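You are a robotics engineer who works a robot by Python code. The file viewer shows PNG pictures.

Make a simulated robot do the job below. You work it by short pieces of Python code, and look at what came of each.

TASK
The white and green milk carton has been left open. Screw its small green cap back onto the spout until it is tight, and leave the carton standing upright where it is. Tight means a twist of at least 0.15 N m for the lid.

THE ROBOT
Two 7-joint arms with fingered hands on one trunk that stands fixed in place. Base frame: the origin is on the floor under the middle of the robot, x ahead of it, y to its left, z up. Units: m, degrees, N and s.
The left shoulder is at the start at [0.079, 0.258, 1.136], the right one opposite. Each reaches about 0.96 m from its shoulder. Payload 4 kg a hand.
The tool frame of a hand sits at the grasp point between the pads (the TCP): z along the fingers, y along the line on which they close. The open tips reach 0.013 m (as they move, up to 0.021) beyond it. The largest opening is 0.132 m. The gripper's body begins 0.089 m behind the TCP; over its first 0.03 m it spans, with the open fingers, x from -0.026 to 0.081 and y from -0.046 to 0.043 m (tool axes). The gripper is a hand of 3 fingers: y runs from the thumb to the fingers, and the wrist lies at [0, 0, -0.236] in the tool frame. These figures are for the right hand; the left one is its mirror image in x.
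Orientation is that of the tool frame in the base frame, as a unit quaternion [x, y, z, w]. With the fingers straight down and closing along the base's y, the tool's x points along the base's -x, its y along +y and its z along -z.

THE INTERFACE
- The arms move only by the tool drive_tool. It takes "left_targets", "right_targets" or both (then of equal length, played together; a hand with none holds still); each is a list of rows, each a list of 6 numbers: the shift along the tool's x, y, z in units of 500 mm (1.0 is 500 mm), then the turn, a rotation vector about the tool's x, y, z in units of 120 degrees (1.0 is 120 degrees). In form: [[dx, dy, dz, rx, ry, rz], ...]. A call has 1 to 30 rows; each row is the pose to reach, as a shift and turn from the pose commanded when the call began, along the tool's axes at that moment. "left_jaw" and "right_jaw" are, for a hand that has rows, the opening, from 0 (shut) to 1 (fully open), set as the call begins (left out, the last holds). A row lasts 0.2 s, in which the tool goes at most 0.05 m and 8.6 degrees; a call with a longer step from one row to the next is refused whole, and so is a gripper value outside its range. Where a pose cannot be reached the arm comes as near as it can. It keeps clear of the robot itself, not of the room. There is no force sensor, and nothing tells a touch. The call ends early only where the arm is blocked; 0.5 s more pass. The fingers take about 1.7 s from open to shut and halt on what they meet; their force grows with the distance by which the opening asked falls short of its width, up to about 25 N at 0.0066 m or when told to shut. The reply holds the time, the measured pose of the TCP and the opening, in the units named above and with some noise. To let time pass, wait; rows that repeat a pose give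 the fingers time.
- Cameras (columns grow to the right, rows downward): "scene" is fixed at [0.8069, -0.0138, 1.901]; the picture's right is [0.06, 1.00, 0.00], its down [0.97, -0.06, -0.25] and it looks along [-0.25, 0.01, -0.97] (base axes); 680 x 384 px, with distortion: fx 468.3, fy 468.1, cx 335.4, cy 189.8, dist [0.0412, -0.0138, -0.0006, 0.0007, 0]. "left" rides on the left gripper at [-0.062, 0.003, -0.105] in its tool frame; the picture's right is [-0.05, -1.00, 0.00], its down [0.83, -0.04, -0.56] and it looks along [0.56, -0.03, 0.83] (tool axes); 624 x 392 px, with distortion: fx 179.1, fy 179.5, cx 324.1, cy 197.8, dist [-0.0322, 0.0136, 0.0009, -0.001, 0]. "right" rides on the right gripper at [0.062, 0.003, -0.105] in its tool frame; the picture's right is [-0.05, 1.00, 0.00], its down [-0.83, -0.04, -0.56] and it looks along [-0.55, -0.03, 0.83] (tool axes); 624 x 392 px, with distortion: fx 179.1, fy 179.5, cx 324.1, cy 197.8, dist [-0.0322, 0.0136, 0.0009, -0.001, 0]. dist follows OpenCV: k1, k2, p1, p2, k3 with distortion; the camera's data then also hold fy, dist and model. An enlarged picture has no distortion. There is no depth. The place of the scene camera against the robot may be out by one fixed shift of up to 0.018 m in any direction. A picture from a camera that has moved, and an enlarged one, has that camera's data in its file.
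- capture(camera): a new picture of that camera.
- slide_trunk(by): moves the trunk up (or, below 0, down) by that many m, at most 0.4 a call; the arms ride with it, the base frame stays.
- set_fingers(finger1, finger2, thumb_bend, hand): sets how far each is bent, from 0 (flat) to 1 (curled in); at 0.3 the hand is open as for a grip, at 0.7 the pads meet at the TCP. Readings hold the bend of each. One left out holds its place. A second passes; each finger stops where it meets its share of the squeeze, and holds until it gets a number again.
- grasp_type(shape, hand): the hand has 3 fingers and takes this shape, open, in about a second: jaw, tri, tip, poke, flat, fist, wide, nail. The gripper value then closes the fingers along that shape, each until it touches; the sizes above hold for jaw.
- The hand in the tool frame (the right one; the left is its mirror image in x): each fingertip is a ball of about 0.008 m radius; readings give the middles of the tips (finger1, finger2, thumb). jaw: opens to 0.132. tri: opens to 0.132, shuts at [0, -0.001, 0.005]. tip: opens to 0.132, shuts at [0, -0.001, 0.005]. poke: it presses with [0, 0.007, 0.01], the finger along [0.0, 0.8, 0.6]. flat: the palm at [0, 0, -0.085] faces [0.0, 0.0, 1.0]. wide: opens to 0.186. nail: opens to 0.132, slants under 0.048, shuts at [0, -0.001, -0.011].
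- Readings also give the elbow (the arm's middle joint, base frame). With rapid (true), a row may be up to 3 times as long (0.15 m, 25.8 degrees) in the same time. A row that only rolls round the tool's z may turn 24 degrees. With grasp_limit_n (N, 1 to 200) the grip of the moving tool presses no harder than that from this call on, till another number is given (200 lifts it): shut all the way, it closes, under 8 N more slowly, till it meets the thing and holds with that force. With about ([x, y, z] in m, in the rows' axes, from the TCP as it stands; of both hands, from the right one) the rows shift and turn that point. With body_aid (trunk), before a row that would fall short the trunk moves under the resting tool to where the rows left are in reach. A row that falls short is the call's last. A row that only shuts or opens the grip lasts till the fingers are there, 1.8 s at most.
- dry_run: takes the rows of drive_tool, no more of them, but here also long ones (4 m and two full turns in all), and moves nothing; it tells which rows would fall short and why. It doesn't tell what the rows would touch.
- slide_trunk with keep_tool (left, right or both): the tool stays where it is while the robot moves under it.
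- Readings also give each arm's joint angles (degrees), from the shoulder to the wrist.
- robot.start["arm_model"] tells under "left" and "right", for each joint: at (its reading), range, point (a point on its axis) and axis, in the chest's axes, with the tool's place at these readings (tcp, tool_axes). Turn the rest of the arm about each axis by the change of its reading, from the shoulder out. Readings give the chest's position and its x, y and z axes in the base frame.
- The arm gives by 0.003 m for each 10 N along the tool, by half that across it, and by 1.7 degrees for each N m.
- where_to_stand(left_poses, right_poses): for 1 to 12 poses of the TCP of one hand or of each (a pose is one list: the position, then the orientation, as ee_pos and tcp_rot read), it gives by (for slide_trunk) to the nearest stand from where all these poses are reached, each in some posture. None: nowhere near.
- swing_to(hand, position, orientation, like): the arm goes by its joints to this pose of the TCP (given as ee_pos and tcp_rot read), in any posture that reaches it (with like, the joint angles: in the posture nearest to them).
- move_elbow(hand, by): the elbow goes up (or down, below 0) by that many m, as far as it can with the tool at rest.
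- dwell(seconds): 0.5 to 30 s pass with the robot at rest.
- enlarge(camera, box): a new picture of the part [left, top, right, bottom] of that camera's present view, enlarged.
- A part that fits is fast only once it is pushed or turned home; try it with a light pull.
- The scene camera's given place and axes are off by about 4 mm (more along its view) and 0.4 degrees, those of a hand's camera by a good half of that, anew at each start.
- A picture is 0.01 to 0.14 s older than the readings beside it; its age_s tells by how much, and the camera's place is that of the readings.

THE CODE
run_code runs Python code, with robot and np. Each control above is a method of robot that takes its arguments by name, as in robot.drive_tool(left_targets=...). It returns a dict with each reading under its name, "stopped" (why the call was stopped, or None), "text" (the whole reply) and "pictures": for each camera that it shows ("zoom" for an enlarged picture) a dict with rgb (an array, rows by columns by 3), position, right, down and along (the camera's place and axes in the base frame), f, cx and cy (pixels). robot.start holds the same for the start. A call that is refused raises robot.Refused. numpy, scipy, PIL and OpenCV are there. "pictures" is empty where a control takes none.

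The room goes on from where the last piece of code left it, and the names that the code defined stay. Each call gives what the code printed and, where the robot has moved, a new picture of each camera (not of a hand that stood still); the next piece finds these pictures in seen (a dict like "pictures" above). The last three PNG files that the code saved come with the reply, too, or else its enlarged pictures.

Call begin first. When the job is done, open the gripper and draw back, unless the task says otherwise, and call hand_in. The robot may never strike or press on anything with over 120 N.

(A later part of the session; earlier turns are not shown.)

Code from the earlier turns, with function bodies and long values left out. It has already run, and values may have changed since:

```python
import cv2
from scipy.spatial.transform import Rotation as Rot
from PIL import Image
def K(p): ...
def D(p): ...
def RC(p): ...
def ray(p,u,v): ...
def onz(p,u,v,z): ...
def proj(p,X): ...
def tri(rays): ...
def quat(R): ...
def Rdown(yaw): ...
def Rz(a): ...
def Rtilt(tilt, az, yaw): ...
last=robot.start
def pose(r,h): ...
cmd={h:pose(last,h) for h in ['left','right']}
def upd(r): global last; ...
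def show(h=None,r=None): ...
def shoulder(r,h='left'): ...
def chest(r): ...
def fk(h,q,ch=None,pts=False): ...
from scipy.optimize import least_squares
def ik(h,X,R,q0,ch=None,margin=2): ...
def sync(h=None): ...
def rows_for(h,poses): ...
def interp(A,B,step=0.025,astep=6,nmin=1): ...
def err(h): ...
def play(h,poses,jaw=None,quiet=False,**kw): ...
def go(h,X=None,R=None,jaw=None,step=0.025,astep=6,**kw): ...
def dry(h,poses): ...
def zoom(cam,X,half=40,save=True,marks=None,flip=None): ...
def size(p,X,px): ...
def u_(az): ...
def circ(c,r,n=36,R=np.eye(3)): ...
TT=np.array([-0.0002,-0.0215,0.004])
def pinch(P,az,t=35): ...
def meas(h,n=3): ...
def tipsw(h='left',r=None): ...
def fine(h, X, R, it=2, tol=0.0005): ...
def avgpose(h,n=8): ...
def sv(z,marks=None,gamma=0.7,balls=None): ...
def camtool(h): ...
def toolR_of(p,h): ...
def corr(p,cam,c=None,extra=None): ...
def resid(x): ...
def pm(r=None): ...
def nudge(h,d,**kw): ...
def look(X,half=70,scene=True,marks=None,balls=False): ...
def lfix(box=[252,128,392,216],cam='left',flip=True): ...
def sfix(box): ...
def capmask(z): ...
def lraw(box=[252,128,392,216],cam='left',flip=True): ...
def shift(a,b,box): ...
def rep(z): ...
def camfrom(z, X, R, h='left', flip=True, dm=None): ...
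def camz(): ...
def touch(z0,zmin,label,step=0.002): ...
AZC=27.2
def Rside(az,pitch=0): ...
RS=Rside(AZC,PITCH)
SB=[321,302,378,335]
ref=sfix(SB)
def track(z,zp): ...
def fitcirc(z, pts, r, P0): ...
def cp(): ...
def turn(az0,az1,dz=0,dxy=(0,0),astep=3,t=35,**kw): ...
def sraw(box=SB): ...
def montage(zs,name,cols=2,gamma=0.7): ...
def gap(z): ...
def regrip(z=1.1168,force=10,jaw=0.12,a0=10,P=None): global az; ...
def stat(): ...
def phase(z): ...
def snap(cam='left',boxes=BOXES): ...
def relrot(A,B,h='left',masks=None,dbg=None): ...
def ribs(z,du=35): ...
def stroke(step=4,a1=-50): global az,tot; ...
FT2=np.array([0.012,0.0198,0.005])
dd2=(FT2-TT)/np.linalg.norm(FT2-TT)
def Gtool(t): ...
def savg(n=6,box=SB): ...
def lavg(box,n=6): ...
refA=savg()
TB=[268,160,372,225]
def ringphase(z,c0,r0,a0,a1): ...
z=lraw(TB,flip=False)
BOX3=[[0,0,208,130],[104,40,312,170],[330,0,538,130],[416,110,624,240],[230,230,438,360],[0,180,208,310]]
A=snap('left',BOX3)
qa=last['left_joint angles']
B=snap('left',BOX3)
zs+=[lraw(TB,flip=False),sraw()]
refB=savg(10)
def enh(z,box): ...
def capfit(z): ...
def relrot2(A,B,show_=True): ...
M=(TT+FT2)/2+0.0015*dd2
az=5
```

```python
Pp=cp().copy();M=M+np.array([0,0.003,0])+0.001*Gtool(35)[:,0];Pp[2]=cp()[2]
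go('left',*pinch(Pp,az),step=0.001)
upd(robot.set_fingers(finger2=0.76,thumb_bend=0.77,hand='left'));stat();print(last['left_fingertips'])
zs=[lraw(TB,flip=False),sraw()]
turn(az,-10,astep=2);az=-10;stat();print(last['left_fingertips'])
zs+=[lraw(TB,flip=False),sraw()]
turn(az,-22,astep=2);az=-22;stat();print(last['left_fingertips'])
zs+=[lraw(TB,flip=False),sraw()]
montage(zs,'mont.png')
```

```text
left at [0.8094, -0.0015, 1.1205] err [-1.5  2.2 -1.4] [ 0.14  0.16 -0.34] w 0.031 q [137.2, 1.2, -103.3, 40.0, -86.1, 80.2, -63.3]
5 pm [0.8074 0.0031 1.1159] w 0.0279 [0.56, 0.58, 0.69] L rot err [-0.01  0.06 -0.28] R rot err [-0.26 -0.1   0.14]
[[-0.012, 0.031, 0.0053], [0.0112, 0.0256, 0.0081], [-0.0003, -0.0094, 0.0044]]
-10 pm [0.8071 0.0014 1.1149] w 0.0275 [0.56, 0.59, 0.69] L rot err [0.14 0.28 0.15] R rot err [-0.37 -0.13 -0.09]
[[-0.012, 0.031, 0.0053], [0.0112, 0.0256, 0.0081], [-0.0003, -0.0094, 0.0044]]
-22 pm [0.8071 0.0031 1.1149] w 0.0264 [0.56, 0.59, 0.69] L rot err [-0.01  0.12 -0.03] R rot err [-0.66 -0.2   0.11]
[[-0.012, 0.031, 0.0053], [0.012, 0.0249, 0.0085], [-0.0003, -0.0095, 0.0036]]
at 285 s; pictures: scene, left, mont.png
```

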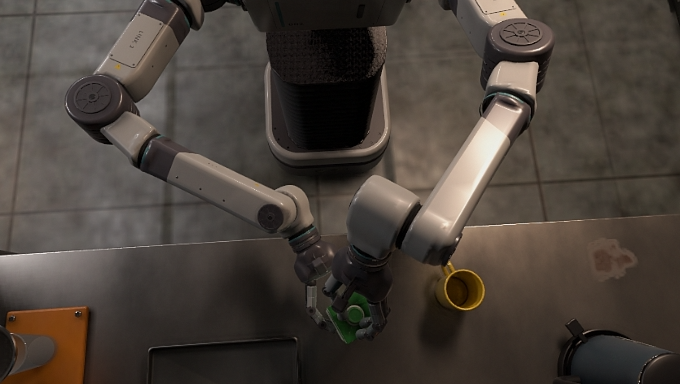

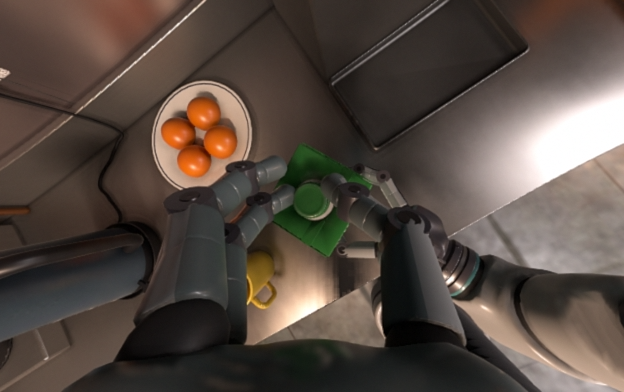

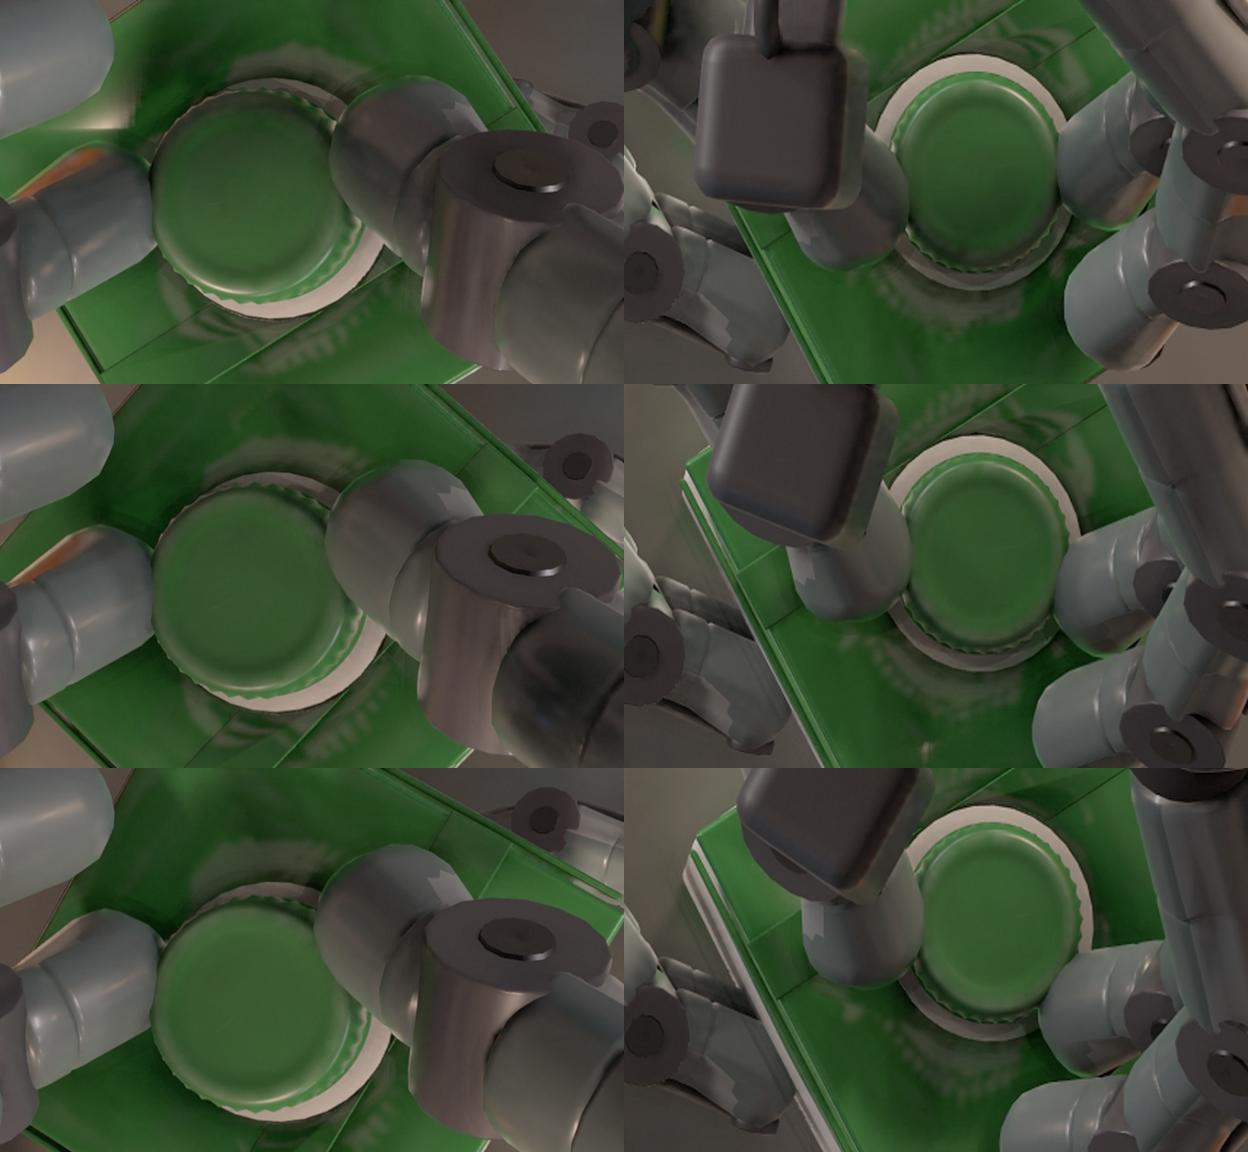

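```python
BOX3=[[0,0,208,130],[104,50,312,180],[320,10,528,140],[380,50,588,180],[230,230,438,360],[0,70,208,200]]
def snapavg(boxes,n=3):
    out=[]
    for b in boxes:
        zz=[robot.enlarge(camera='left',box=b)['pictures']['zoom'] for i in range(n)];z=dict(zz[0]);z['rgb']=np.mean([q['rgb'] for q in zz],0).round().astype(np.uint8);out.append(z)
    return out
A=snapavg(BOX3);qa=last['left_joint angles']
upd(robot.set_fingers(thumb_bend=0.66,hand='left'))
upd(robot.set_fingers(finger1=0.55,finger2=0.55,thumb_bend=0.60,hand='left'));upd(robot.dwell(seconds=1))
B=snapavg(BOX3)
print('release L',relrot2(A,B),relrot(A,B))
print(qa,last['left_joint angles']);stat()
print('fk rot',np.degrees(Rot.from_matrix(fk('left',last['left_joint angles'])[1]@fk('left',qa)[1].T).as_rotvec()))
refC=savg(10);print(capfit(refC))
Image.fromarray(np.hstack([enh(refB,(230,55,490,315)),enh(refC,(230,55,490,315))])).save('enh.png')
montage([lraw(TB,flip=False),refC],'mont.png')
```

```text
release L ('n', array([30, 72, 17,  0,  0, 55]), 'rot,shift', array([ 0.029, -0.005, -0.168, -0.336,  0.308, -1.133]), 'sd', array([0.01 , 0.01 , 0.01 , 0.086, 0.087, 0.05 ])) ('n', 66, 'rot deg', array([ 0.089,  0.073, -0.175]), 'cam shift mm', array([ 0.16, -0.08, -0.81]), 'rms', 0.16)
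[133.3, 11.2, -96.0, 48.2, -81.1, 73.1, -89.4] [133.3, 11.3, -96.0, 48.3, -81.1, 73.1, -89.6]
-22 pm [0.8069 0.0032 1.1141] w 0.0449 [0.55, 0.55, 0.59] L rot err [-0.12  0.4  -0.2 ] R rot err [-0.04  0.05  0.2 ]
fk rot [ 0.10591913 -0.0285854  -0.16420003]
(array([361.1, 180.8]), [(-0.36, np.float64(0.27)), (-3.45, np.float64(0.13)), (3.84, np.float64(0.07))])
at 289 s; pictures: scene, left, enh.png, mont.png
```

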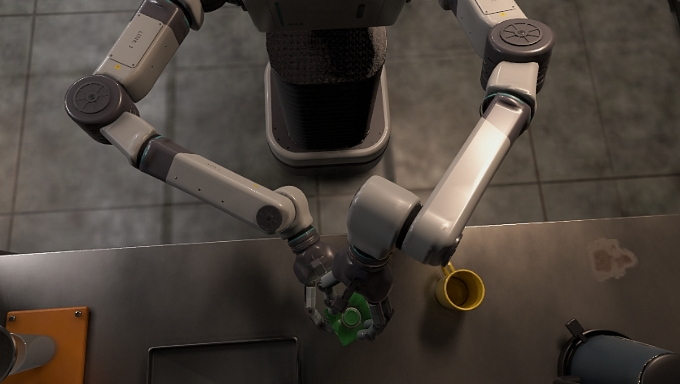

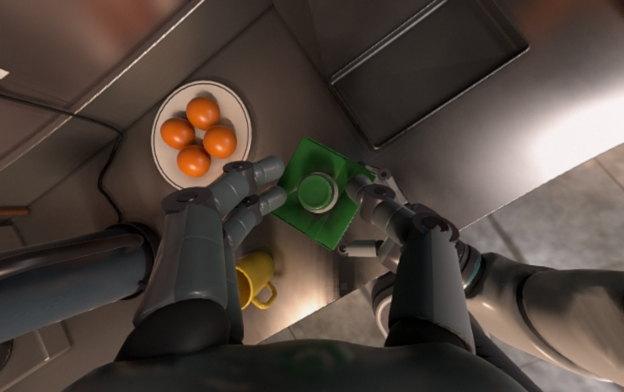

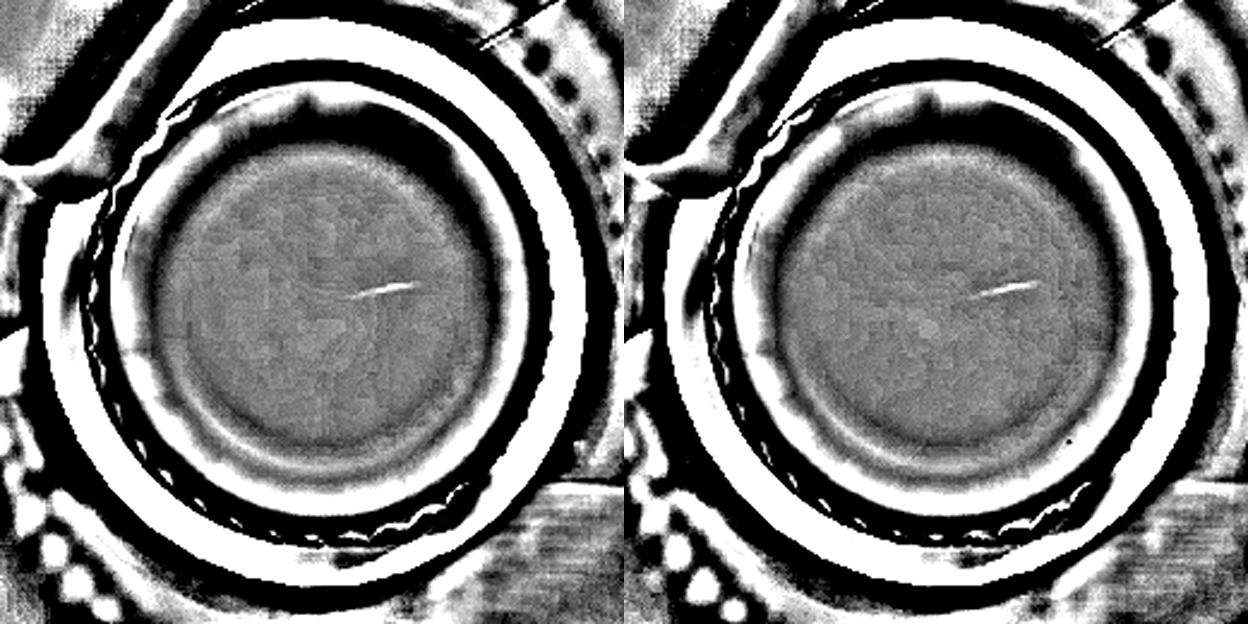

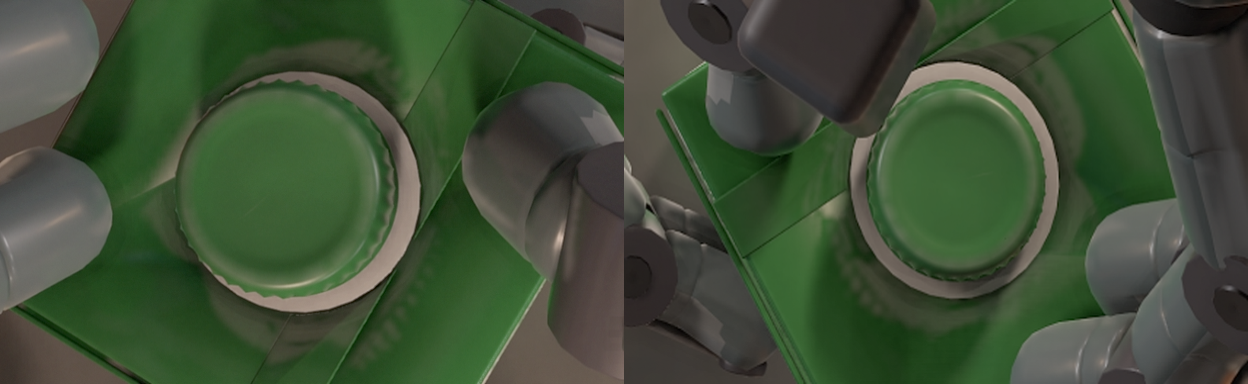

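```python
print(shoulder(last))
M=np.array([0.0,0.002,0.0045])
q0=np.array(last['left_joint angles'])
for t in [16,18,20,22,24]:
    row=[]
    for a in [0,-10,-20,-30,-40]:
        X,R=pinch([0.8085,0.002,1.1165],a,t)
        qq,ep,er=ik('left',X,R,q0,margin=1)
        row.append((a,round(qq[3]),round(ep,1)))
    print(t,row)
for t in [18,20,22,24]:
    ps=interp(cmd['left'],pinch([0.8085,0.002,1.119],-12,t),astep=4)+[pinch([0.8085,0.002,1.1165],a,t) for a in (-12,-18,-24,-30)]
    print(t,dry('left',ps))
```

```text
[0.10970964 0.25830696 1.07016022]
16 [(0, 5, np.float64(11.3)), (-10, 5, np.float64(9.1)), (-20, 6, np.float64(7.9)), (-30, 6, np.float64(7.7)), (-40, 6, np.float64(8.5))]
18 [(0, 5, np.float64(7.5)), (-10, 5, np.float64(5.1)), (-20, 6, np.float64(3.8)), (-30, 6, np.float64(3.7)), (-40, 7, np.float64(4.6))]
20 [(0, 5, np.float64(3.7)), (-10, 5, np.float64(1.1)), (-20, 4, np.float64(0.0)), (-30, 3, np.float64(0.0)), (-40, 7, np.float64(0.8))]
22 [(0, 4, np.float64(0.0)), (-10, 14, np.float64(0.0)), (-20, 18, np.float64(0.0)), (-30, 18, np.float64(0.0)), (-40, 14, np.float64(0.0))]
24 [(0, 17, np.float64(0.0)), (-10, 23, np.float64(0.0)), (-20, 25, np.float64(0.0)), (-30, 25, np.float64(0.0)), (-40, 22, np.float64(0.0))]
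18 left hand would fall short: row 5, 6, 7, 8, 9 (row 5: joint 4 at its end (1 is at the shoulder); short by 0.001 m and 3.0 degrees; another posture of the arm reaches the last pose; with body_aid the robot looks for a place from which the rows are in reach)
left fingertips at the last pose, as now bent (base frame): [[0.836, 0.016, 1.122], [0.821, 0.033, 1.114], [0.786, -0.017, 1.113]]
20 every row is in reach
left fingertips at the last pose, as now bent (base frame): [[0.836, 0.016, 1.122], [0.821, 0.033, 1.114], [0.787, -0.017, 1.113]]
22 every row is in reach
left fingertips at the last pose, as now bent (base frame): [[0.836, 0.016, 1.123], [0.821, 0.033, 1.114], [0.787, -0.017, 1.112]]
24 every row is in reach
left fingertips at the last pose, as now bent (base frame): [[0.836, 0.016, 1.124], [0.821, 0.033, 1.114], [0.787, -0.017, 1.112]]
at 289 s; pictures: scene
```

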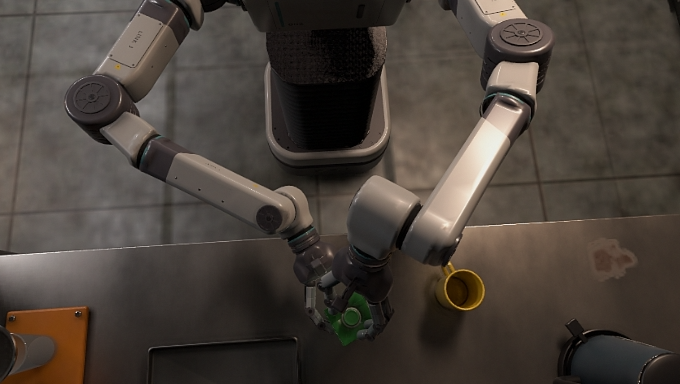

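```python
T3=21
nudge('left',[0,0,4],quiet=True,jaw=0.32)
az=-10
go('left',*pinch([0.8100,0.0018,1.121],az,T3),step=0.004,astep=3)
print(tipsw())
montage([lraw(TB,flip=False),sraw()],'mont.png')
```

```text
left at [0.8076, 0.0011, 1.1275] err [0.  0.9 2.5] [-0.21  0.2  -0.29] w 0.0422 q [134.1, -13.0, -103.5, 4.0, -72.8, 93.2, -98.9]
[[ 0.83126553  0.02242323  1.13018562]
 [ 0.81197173  0.03258347  1.12047795]
 [ 0.79600666 -0.02598144  1.12098616]]
at 292 s; pictures: scene, left, mont.png
```

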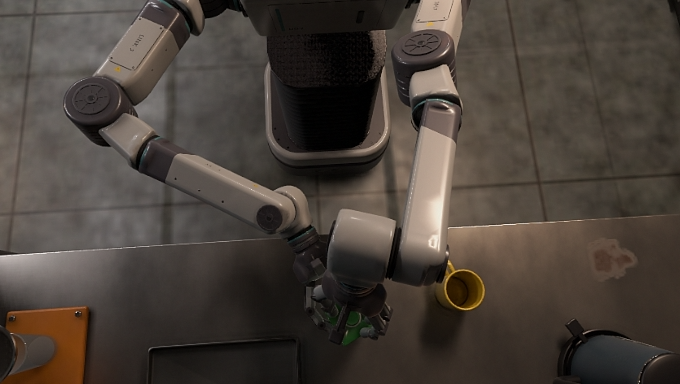

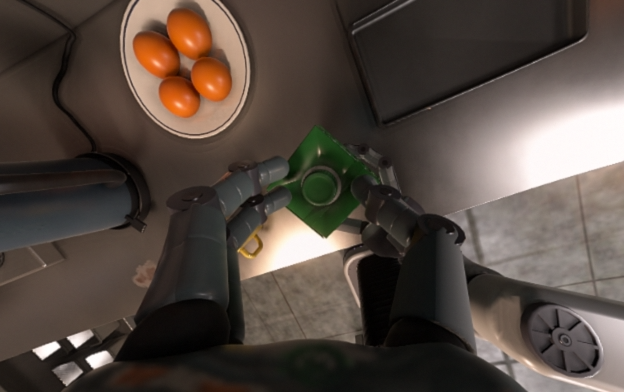

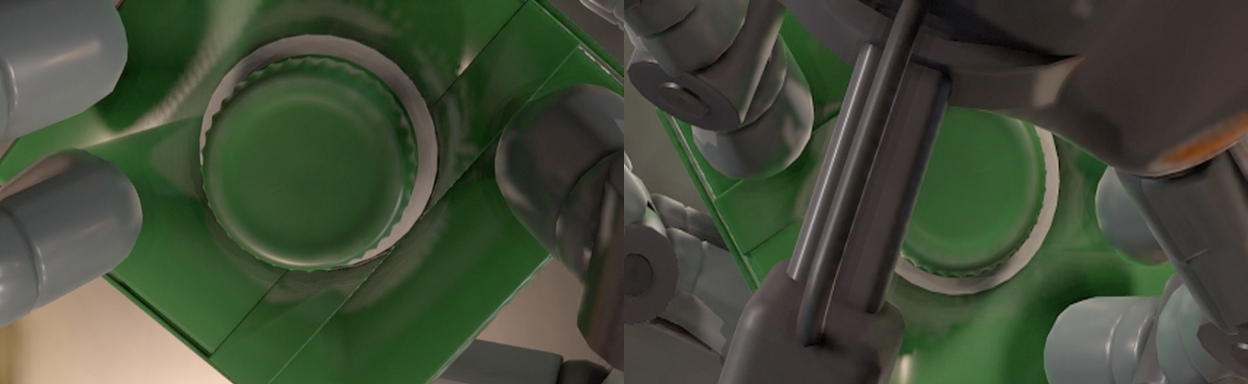

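```python
P3=np.array([0.8100,0.0018,1.121])-0.0035*u_(az+12)
go('left',*pinch(P3,az,T3),step=0.002)
for zc in [1.119,1.1175,1.116,1.1145]:
    go('left',*pinch([P3[0],P3[1],zc],az,T3),step=0.002,quiet=True)
    print(zc,np.round(pm(),4),round(camz(),4),np.round(fk('left',last['left_joint angles'])[0],4),last['left_joint angles'][3],np.round(tipsw()[:,2],4))
    if tipsw()[1:,2].mean()<1.1152: break
montage([lraw(TB,flip=False),sraw()],'mont.png')
```

```text
left at [0.8034, -0.0, 1.1277] err [-0.7 -0.1  2.7] [ 0.01  0.15 -0.25] w 0.0422 q [135.4, -10.6, -108.7, 9.2, -67.2, 92.3, -96.5]
1.119 [0.807  0.0023 1.1202] 1.1224 [ 7.9900e-01 -1.0000e-04  1.1275e+00] 10.4 [1.127  1.1173 1.1176]
1.1175 [0.8067 0.0023 1.1174] 1.1217 [7.987e-01 8.000e-04 1.127e+00] 12.5 [1.1241 1.1145 1.1148]
at 294 s; pictures: scene, left, mont.png
```

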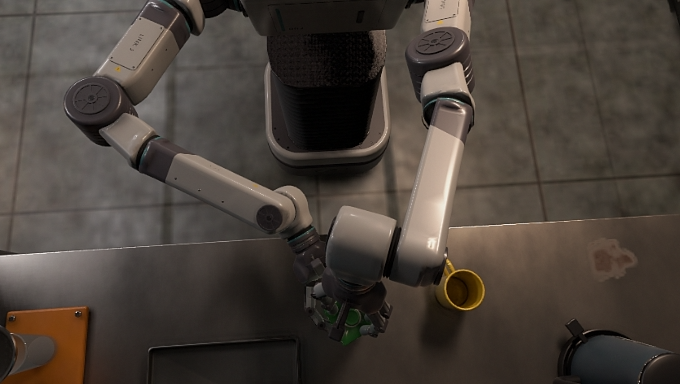

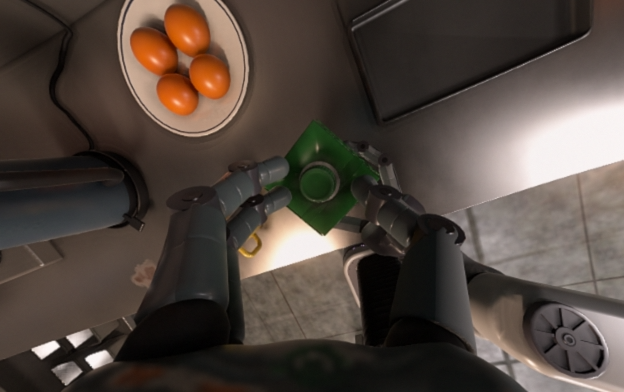

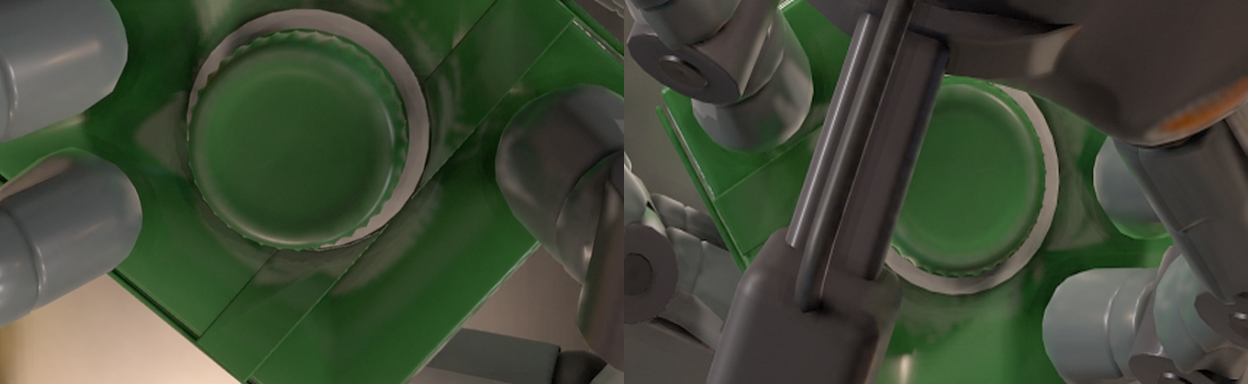

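```python
nudge('left',[0,0,-1.5],quiet=True);print(np.round(tipsw()[:,2],4),camz())
go('left',jaw=0.0,grasp_limit_n=7,quiet=True);upd(robot.dwell(seconds=1));stat();print(last['left_fingertips'])
zs=[lraw(TB,flip=False),sraw()]
if last['left_gripper_width']>0.015:
    go('left',jaw=0.0,grasp_limit_n=25,quiet=True);upd(robot.dwell(seconds=1));stat();print(last['left_fingertips'])
    zs+=[lraw(TB,flip=False),sraw()]
montage(zs,'mont.png')
```

```text
[1.124  1.1143 1.1146] 1.1207458504907668
-10 pm [0.8067 0.0016 1.1173] w 0.0203 [0.65, 0.63, 0.64] L rot err [-0.02  0.17 -0.12] R rot err [-0.04  0.05  0.2 ]
[[-0.0119, 0.017, 0.0043], [0.0113, 0.0199, 0.0049], [-0.0005, -0.0181, 0.0048]]
-10 pm [0.8076 0.0029 1.1189] w 0.019 [0.67, 0.64, 0.65] L rot err [ 0.18 -0.01 -0.1 ] R rot err [-0.04  0.05  0.2 ]
[[-0.0118, 0.0132, 0.0043], [0.0126, 0.0185, 0.0054], [-0.0003, -0.0159, 0.0028]]
at 300 s; pictures: scene, left, mont.png
```

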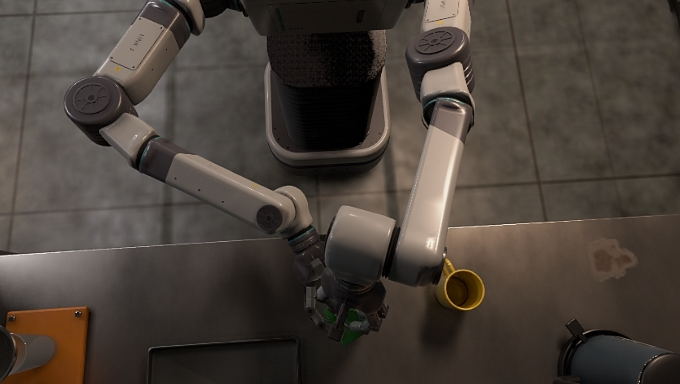

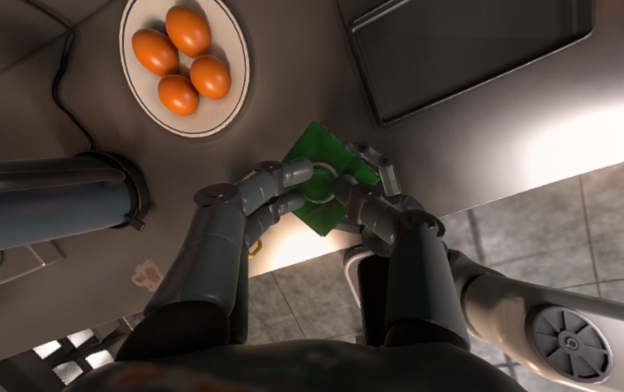

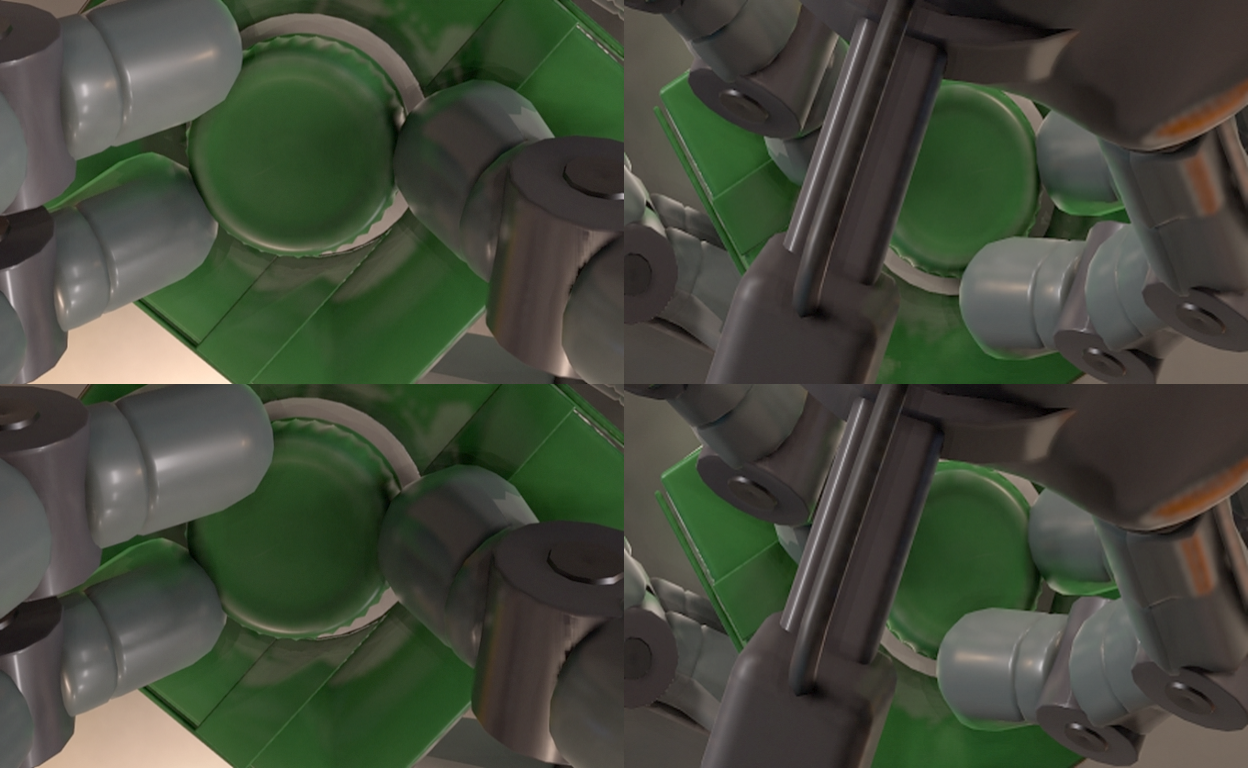

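```python
nudge('left',[0,0,-1.0],quiet=True)
zs=[]
for a in [-18,-26,-32]:
    turn(az,a,astep=2,t=T3);az=a;stat();print(last['left_fingertips'],last['left_joint angles'][3])
    zs+=[lraw(TB,flip=False),sraw()]
montage(zs,'mont.png')
```

```text
-18 pm [0.8059 0.002  1.1173] w 0.0194 [0.67, 0.64, 0.65] L rot err [ 0.04 -0.35  0.5 ] R rot err [-0.    0.13 -0.07]
[[-0.0124, 0.0145, 0.0036], [0.0126, 0.0185, 0.0054], [-0.0003, -0.0159, 0.0028]] 18.2
-26 pm [0.8063 0.0021 1.1174] w 0.0194 [0.67, 0.64, 0.65] L rot err [ 0.07 -0.21  0.39] R rot err [-0.04  0.19 -0.24]
[[-0.0124, 0.0145, 0.0036], [0.012, 0.0175, 0.0045], [-0.0003, -0.0159, 0.0028]] 18.5
-32 pm [0.806  0.0021 1.1179] w 0.0188 [0.67, 0.65, 0.65] L rot err [-0.04 -0.09  0.19] R rot err [-0.03  0.12 -0.22]
[[-0.0124, 0.0145, 0.0036], [0.0115, 0.0169, 0.0044], [-0.0003, -0.0159, 0.0028]] 18.7
at 304 s; pictures: scene, left, mont.png
```

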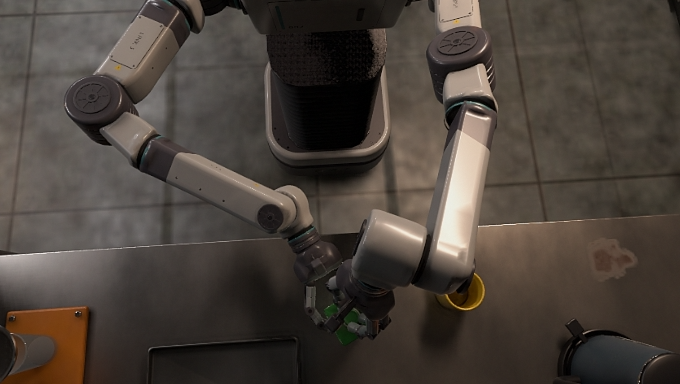

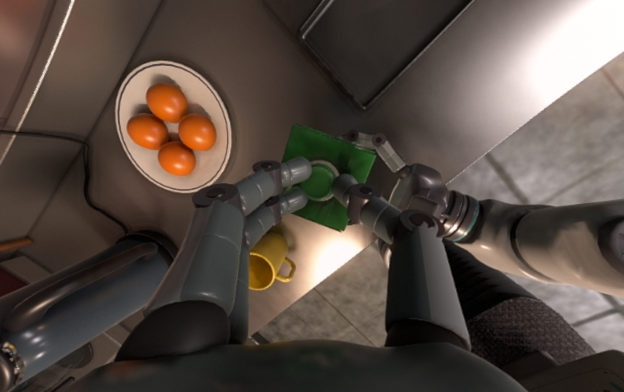

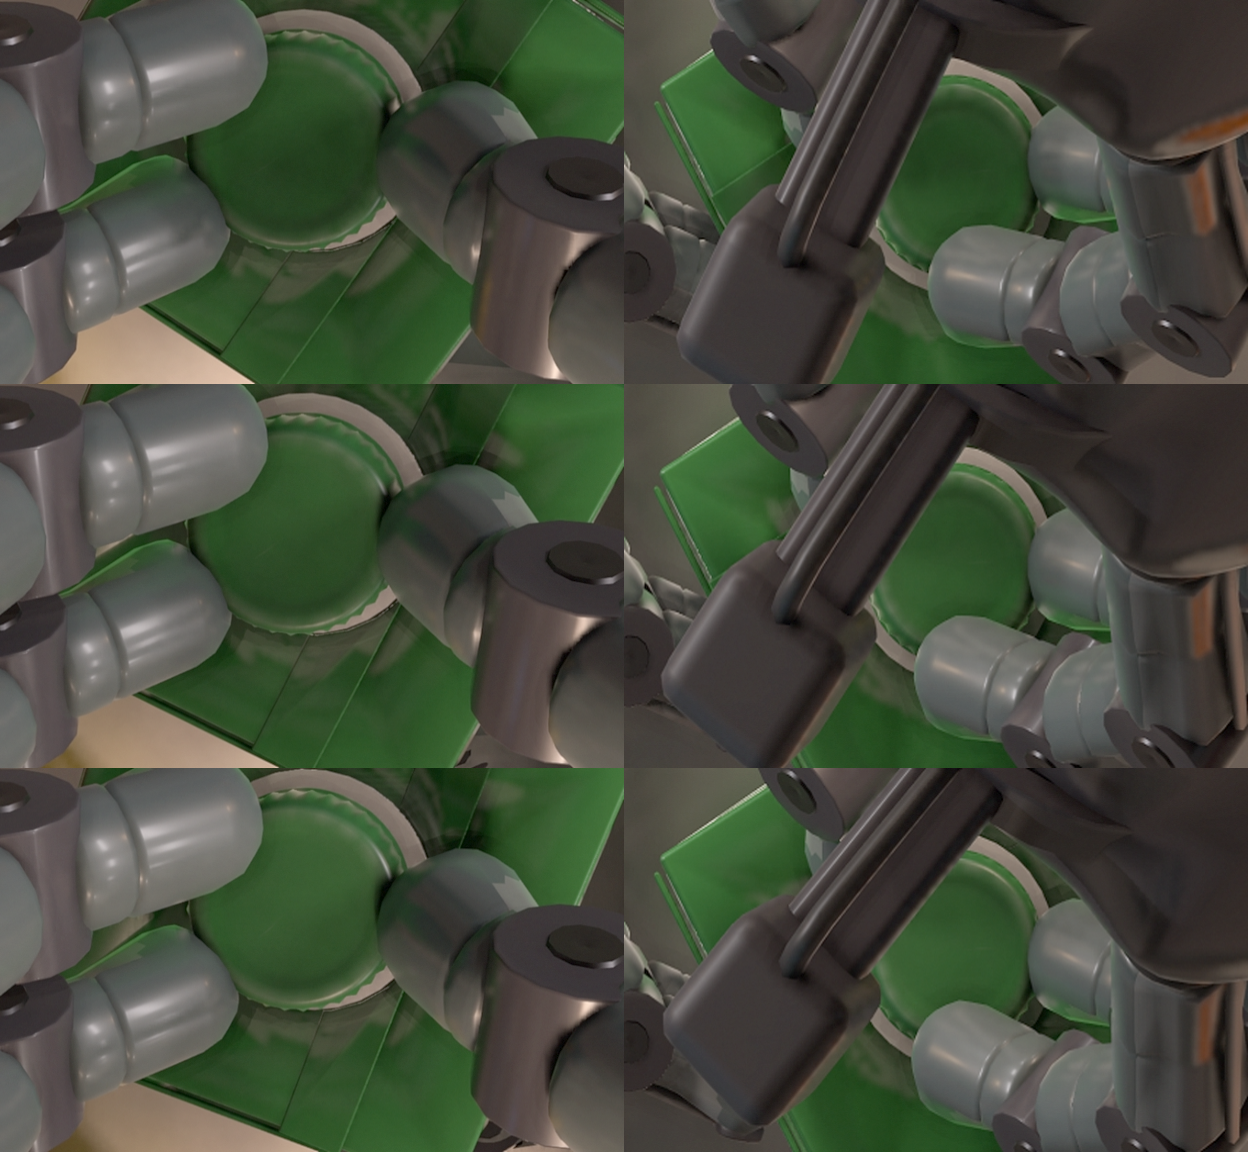

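```python
BOX3=[[0,10,208,140],[90,50,298,180],[250,0,458,130],[330,20,538,150],[200,220,408,350],[0,110,208,240],[416,120,624,250]]
A=snapavg(BOX3);qa=last['left_joint angles'];qra=last['right_joint angles']
go('left',jaw=0.30,quiet=True);upd(robot.dwell(seconds=1))
B=snapavg(BOX3)
print('release L',relrot2(A,B),relrot(A,B))
print(qa,last['left_joint angles']);stat()
print('fk rot L',np.degrees(Rot.from_matrix(fk('left',last['left_joint angles'])[1]@fk('left',qa)[1].T).as_rotvec()))
print('fk rot R',np.degrees(Rot.from_matrix(fk('right',last['right_joint angles'])[1]@fk('right',qra)[1].T).as_rotvec()))
go('left',*pinch(cp()+[0,0,0.012],az,28),step=0.004,astep=3,quiet=True)
go('left',*pinch(cp()+[-0.03,0.015,0.025],az,35),step=0.01,astep=3,quiet=True)
refD=savg(10);print(capfit(refD))
Image.fromarray(np.hstack([enh(refC,(230,55,490,315)),enh(refD,(230,55,490,315))])).save('enh.png')
montage([refA,refD],'mont.png')
```

```text
release L ('n', array([ 92, 123,   0,   0,   0,  49]), 'rot,shift', array([ 0.09 ,  0.531, -0.009,  0.499, -3.085, -3.443]), 'sd', array([0.04 , 0.053, 0.039, 0.322, 0.443, 0.494])) ('n', 123, 'rot deg', array([ 0.205,  0.431, -0.233]), 'cam shift mm', array([-0.11, -2.22, -5.37]), 'rms', 0.34)
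[134.8, -3.3, -108.1, 18.7, -60.8, 88.2, -115.3] [134.9, -2.3, -107.9, 20.6, -60.8, 88.0, -114.9]
-32 pm [0.8027 0.0028 1.1138] w 0.0402 [0.58, 0.58, 0.58] L rot err [-0.15  0.33 -0.23] R rot err [-0.07  0.2   0.19]
fk rot L [ 0.00814853  0.38143831 -0.41667177]
fk rot R [-0.02642948 -0.08427095  0.32604444]
(array([359.5, 177. ]), [(-3.45, np.float64(0.55)), (2.98, np.float64(0.07)), (2.73, np.float64(0.08))])
at 310 s; pictures: scene, left, enh.png, mont.png
```

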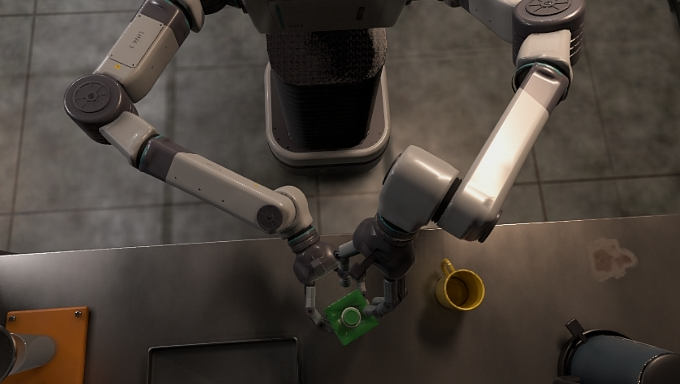

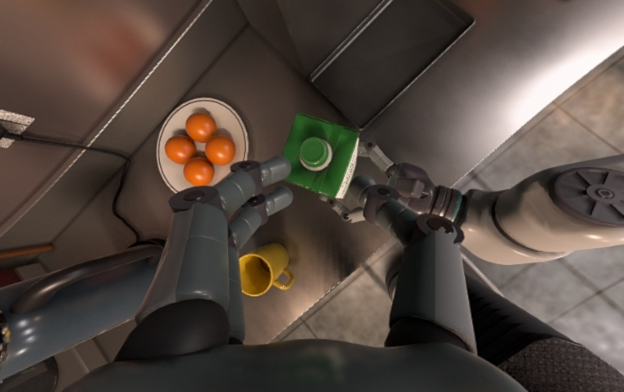

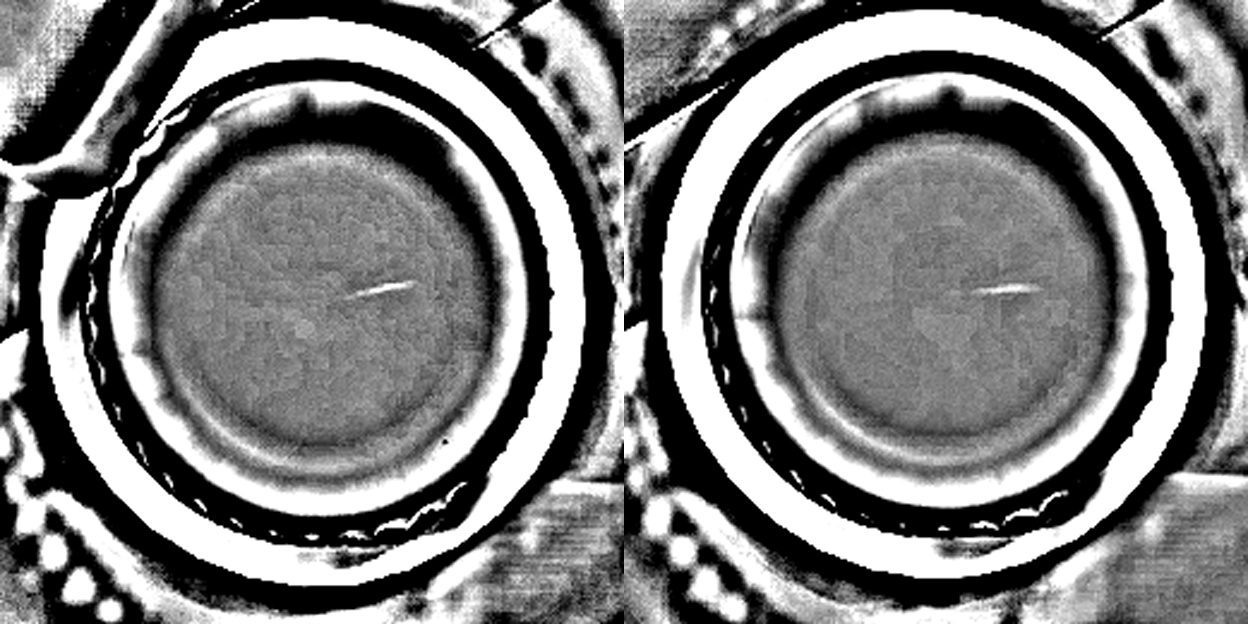

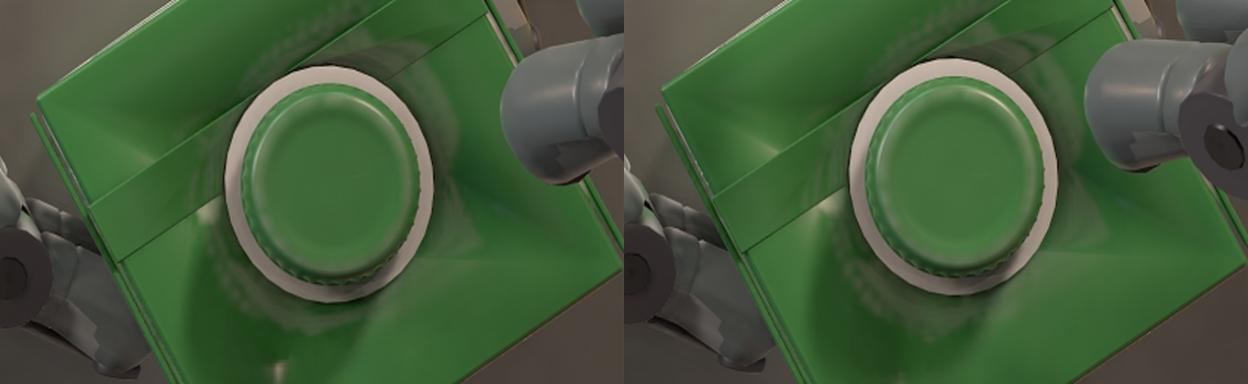

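```python
P4=np.array([P3[0]-0.0004,P3[1],1.1150])
go('left',*pinch(P4+[-0.003,0.001,0.018],-15,30),step=0.01,astep=3,quiet=True,jaw=0.32)
az=-12
go('left',*pinch(P4+[0,0,0.006],az,T3),step=0.004,astep=3,quiet=True)
go('left',*pinch(P4+[0,0,0.001],az,T3),step=0.002)
zs=[lraw(TB,flip=False)]
print(np.round(tipsw()[:,2],4))
go('left',jaw=0.0,grasp_limit_n=7,quiet=True);upd(robot.dwell(seconds=1))
go('left',jaw=0.0,grasp_limit_n=25,quiet=True);upd(robot.dwell(seconds=1))
nudge('left',[0,0,-1.0],quiet=True);stat()
zs+=[lraw(TB,flip=False)]
def lag(h): return np.round(np.degrees(Rot.from_matrix(fk(h,last[h+'_joint angles'])[1]@cmd[h][1].T).as_rotvec())[2],2)
print('before: fk lag',lag('left'),lag('right'))
for a in [-16,-20,-24,-28]:
    turn(az,a,astep=2,t=T3);az=a;stat();print('   fk lag',lag('left'),lag('right'))
zs+=[lraw(TB,flip=False)]
AR=snap('right',[[0,90,208,220],[0,0,208,130],[416,130,624,260],[0,230,208,360]])
go('left',jaw=0.30,quiet=True);upd(robot.dwell(seconds=1));stat();print('released: fk lag',lag('left'),lag('right'))
zs+=[lraw(TB,flip=False)]
go('left',*pinch(cp()+[0,0,0.012],az,28),step=0.004,astep=3,quiet=True)
go('left',*pinch(cp()+[-0.03,0.015,0.025],az,35),step=0.01,astep=3,quiet=True)
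refE=savg(10);print(capfit(refE))
Image.fromarray(np.hstack([enh(refD,(230,55,490,315)),enh(refE,(230,55,490,315))])).save('enh.png')
montage(zs,'mont.png')
```

```text
left at [0.8015, 0.0015, 1.1186] err [-2.1  1.4 -1.4] [ 0.02  0.21 -0.15] w 0.0409 q [135.9, -5.9, -111.9, 18.6, -63.4, 88.8, -94.8]
[1.1219 1.1134 1.1103]
-12 pm [0.8044 0.0023 1.1141] w 0.019 [0.64, 0.65, 0.65] L rot err [ 0.1   0.05 -0.16] R rot err [-0.07  0.2   0.19]
before: fk lag -0.1 0.25
-16 pm [0.8044 0.0028 1.1143] w 0.0189 [0.64, 0.66, 0.65] L rot err [0.23 0.18 0.24] R rot err [-0.01  0.22  0.11]
   fk lag 0.32 0.04
-20 pm [0.8044 0.0043 1.1152] w 0.0191 [0.64, 0.66, 0.65] L rot err [ 0.21 -0.12  0.12] R rot err [ 0.15  0.17 -0.09]
   fk lag 0.31 -0.07
-24 pm [0.8048 0.004  1.1147] w 0.0191 [0.64, 0.66, 0.65] L rot err [ 0.15 -0.11  0.65] R rot err [ 0.15  0.17 -0.09]
   fk lag 0.6 -0.15
-28 pm [0.8045 0.0041 1.1149] w 0.0186 [0.64, 0.67, 0.65] L rot err [0.02 0.3  0.5 ] R rot err [ 0.11  0.32 -0.09]
   fk lag 0.51 -0.17
-28 pm [0.8033 0.0036 1.1141] w 0.039 [0.58, 0.58, 0.58] L rot err [ 0.06  0.4  -0.13] R rot err [-0.04  0.05  0.2 ]
released: fk lag -0.04 0.18
(array([361.2, 176.2]), [(-0.95, np.float64(0.11)), (2.58, np.float64(0.1)), (2.97, np.float64(0.09))])
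at 328 s; pictures: scene, left, enh.png, mont.png
```

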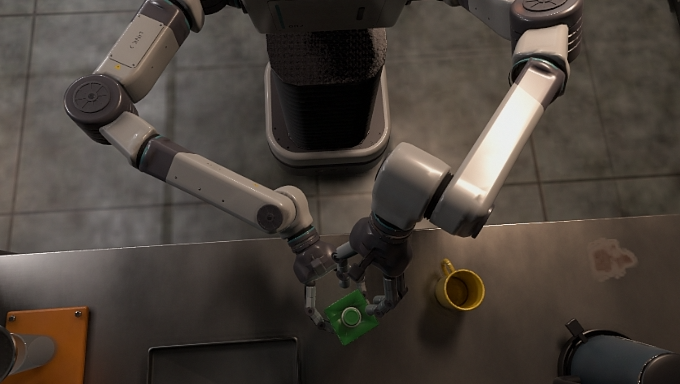

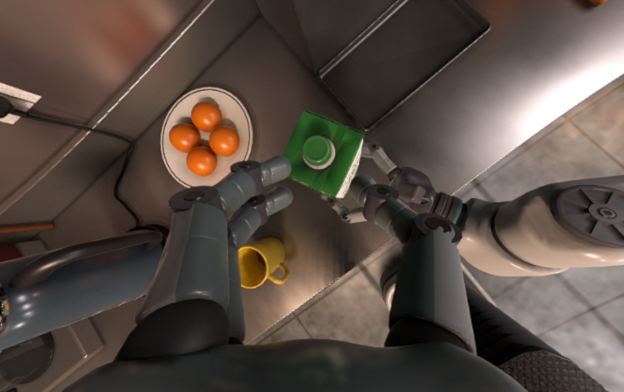

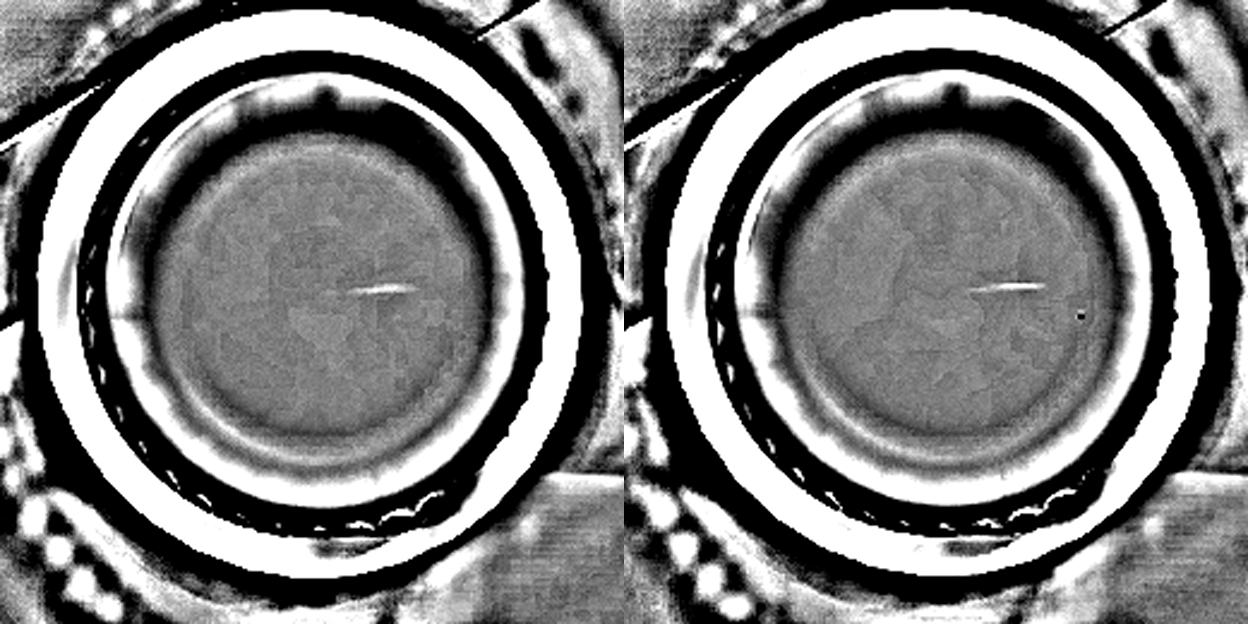

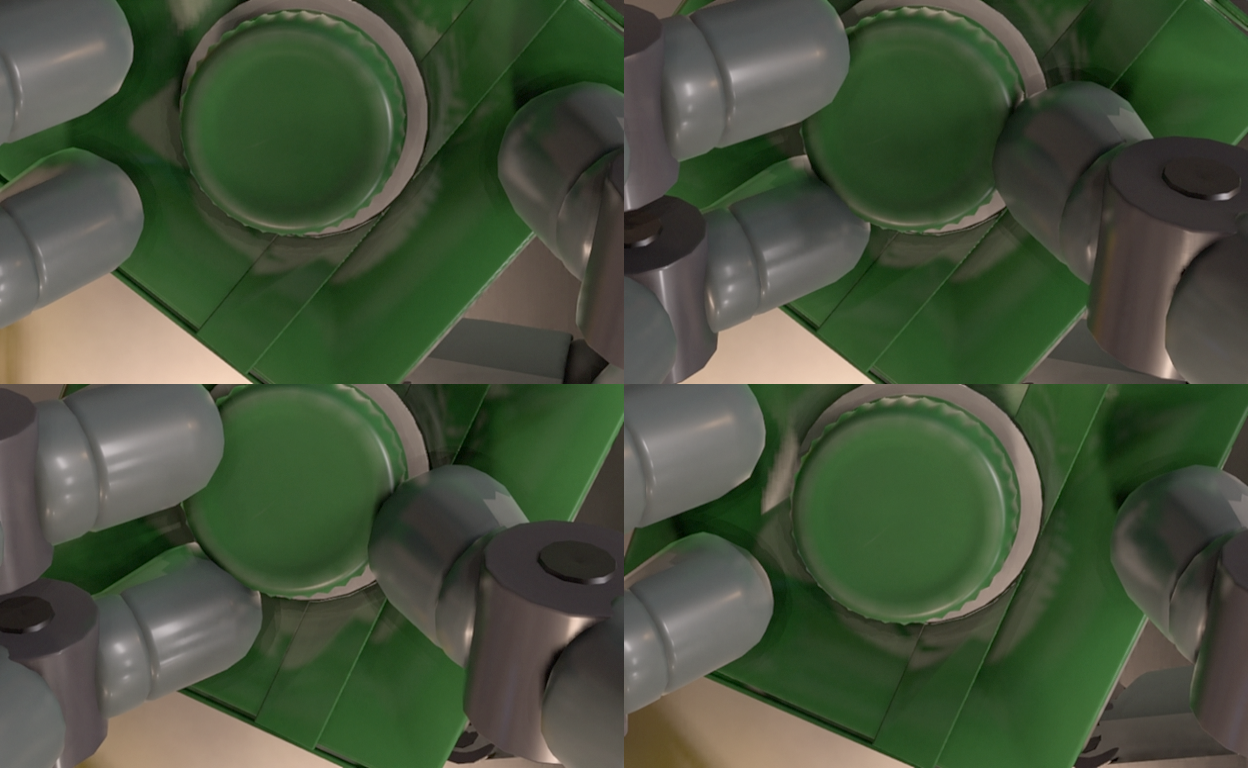

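```python
X0,R0=cmd['left']
go('left',[0.70,0.12,1.20],step=0.015)
go('left',[0.60,0.22,1.20],step=0.02,jaw=1.0)
go('right',jaw=0.55,quiet=True);upd(robot.dwell(seconds=0.5))
go('right',jaw=0.85,quiet=True);upd(robot.dwell(seconds=1))
go('right',cmd['right'][0]-0.12*RS[:,2],step=0.012)
go('right',[0.62,-0.12,1.10],Rside(AZC,5),step=0.015,jaw=1.0)
upd(robot.dwell(seconds=1))
fin=sfix(SB)
rz=zoom('right',[0.807,0.002,1.09],60,flip=False)
print(shift(ref,fin,(20,90,140,230)))
```

```text
left at [0.6971, 0.1217, 1.1992] err [-2.9  1.7 -0.8] [ 0.13  0.25 -0.01] w 0.039 q [151.2, 35.5, -104.8, 74.3, -67.1, 76.3, -94.7]
left at [0.5993, 0.2228, 1.1977] err [-0.7  2.8 -2.3] [ 0.03  0.29 -0.04] w 0.1315 q [153.8, 57.5, -98.0, 94.4, -70.6, 84.8, -93.5]
right at [0.6991, -0.0545, 0.9985] err [-0.2 -2.1  0.9] [-0.13  0.12  0.3 ] w 0.1111 q [118.7, 51.1, -92.8, 118.5, -146.9, 43.0, -19.5]
right at [0.6202, -0.1194, 1.1018] err [0.2 0.6 1.8] [0.04 0.02 0.16] w 0.1317 q [125.0, 70.3, -86.3, 134.4, -142.0, 41.3, -21.4]
(9, -19, 0.78)
at 344 s; pictures: scene, right, left, v052.png, v053.png
```

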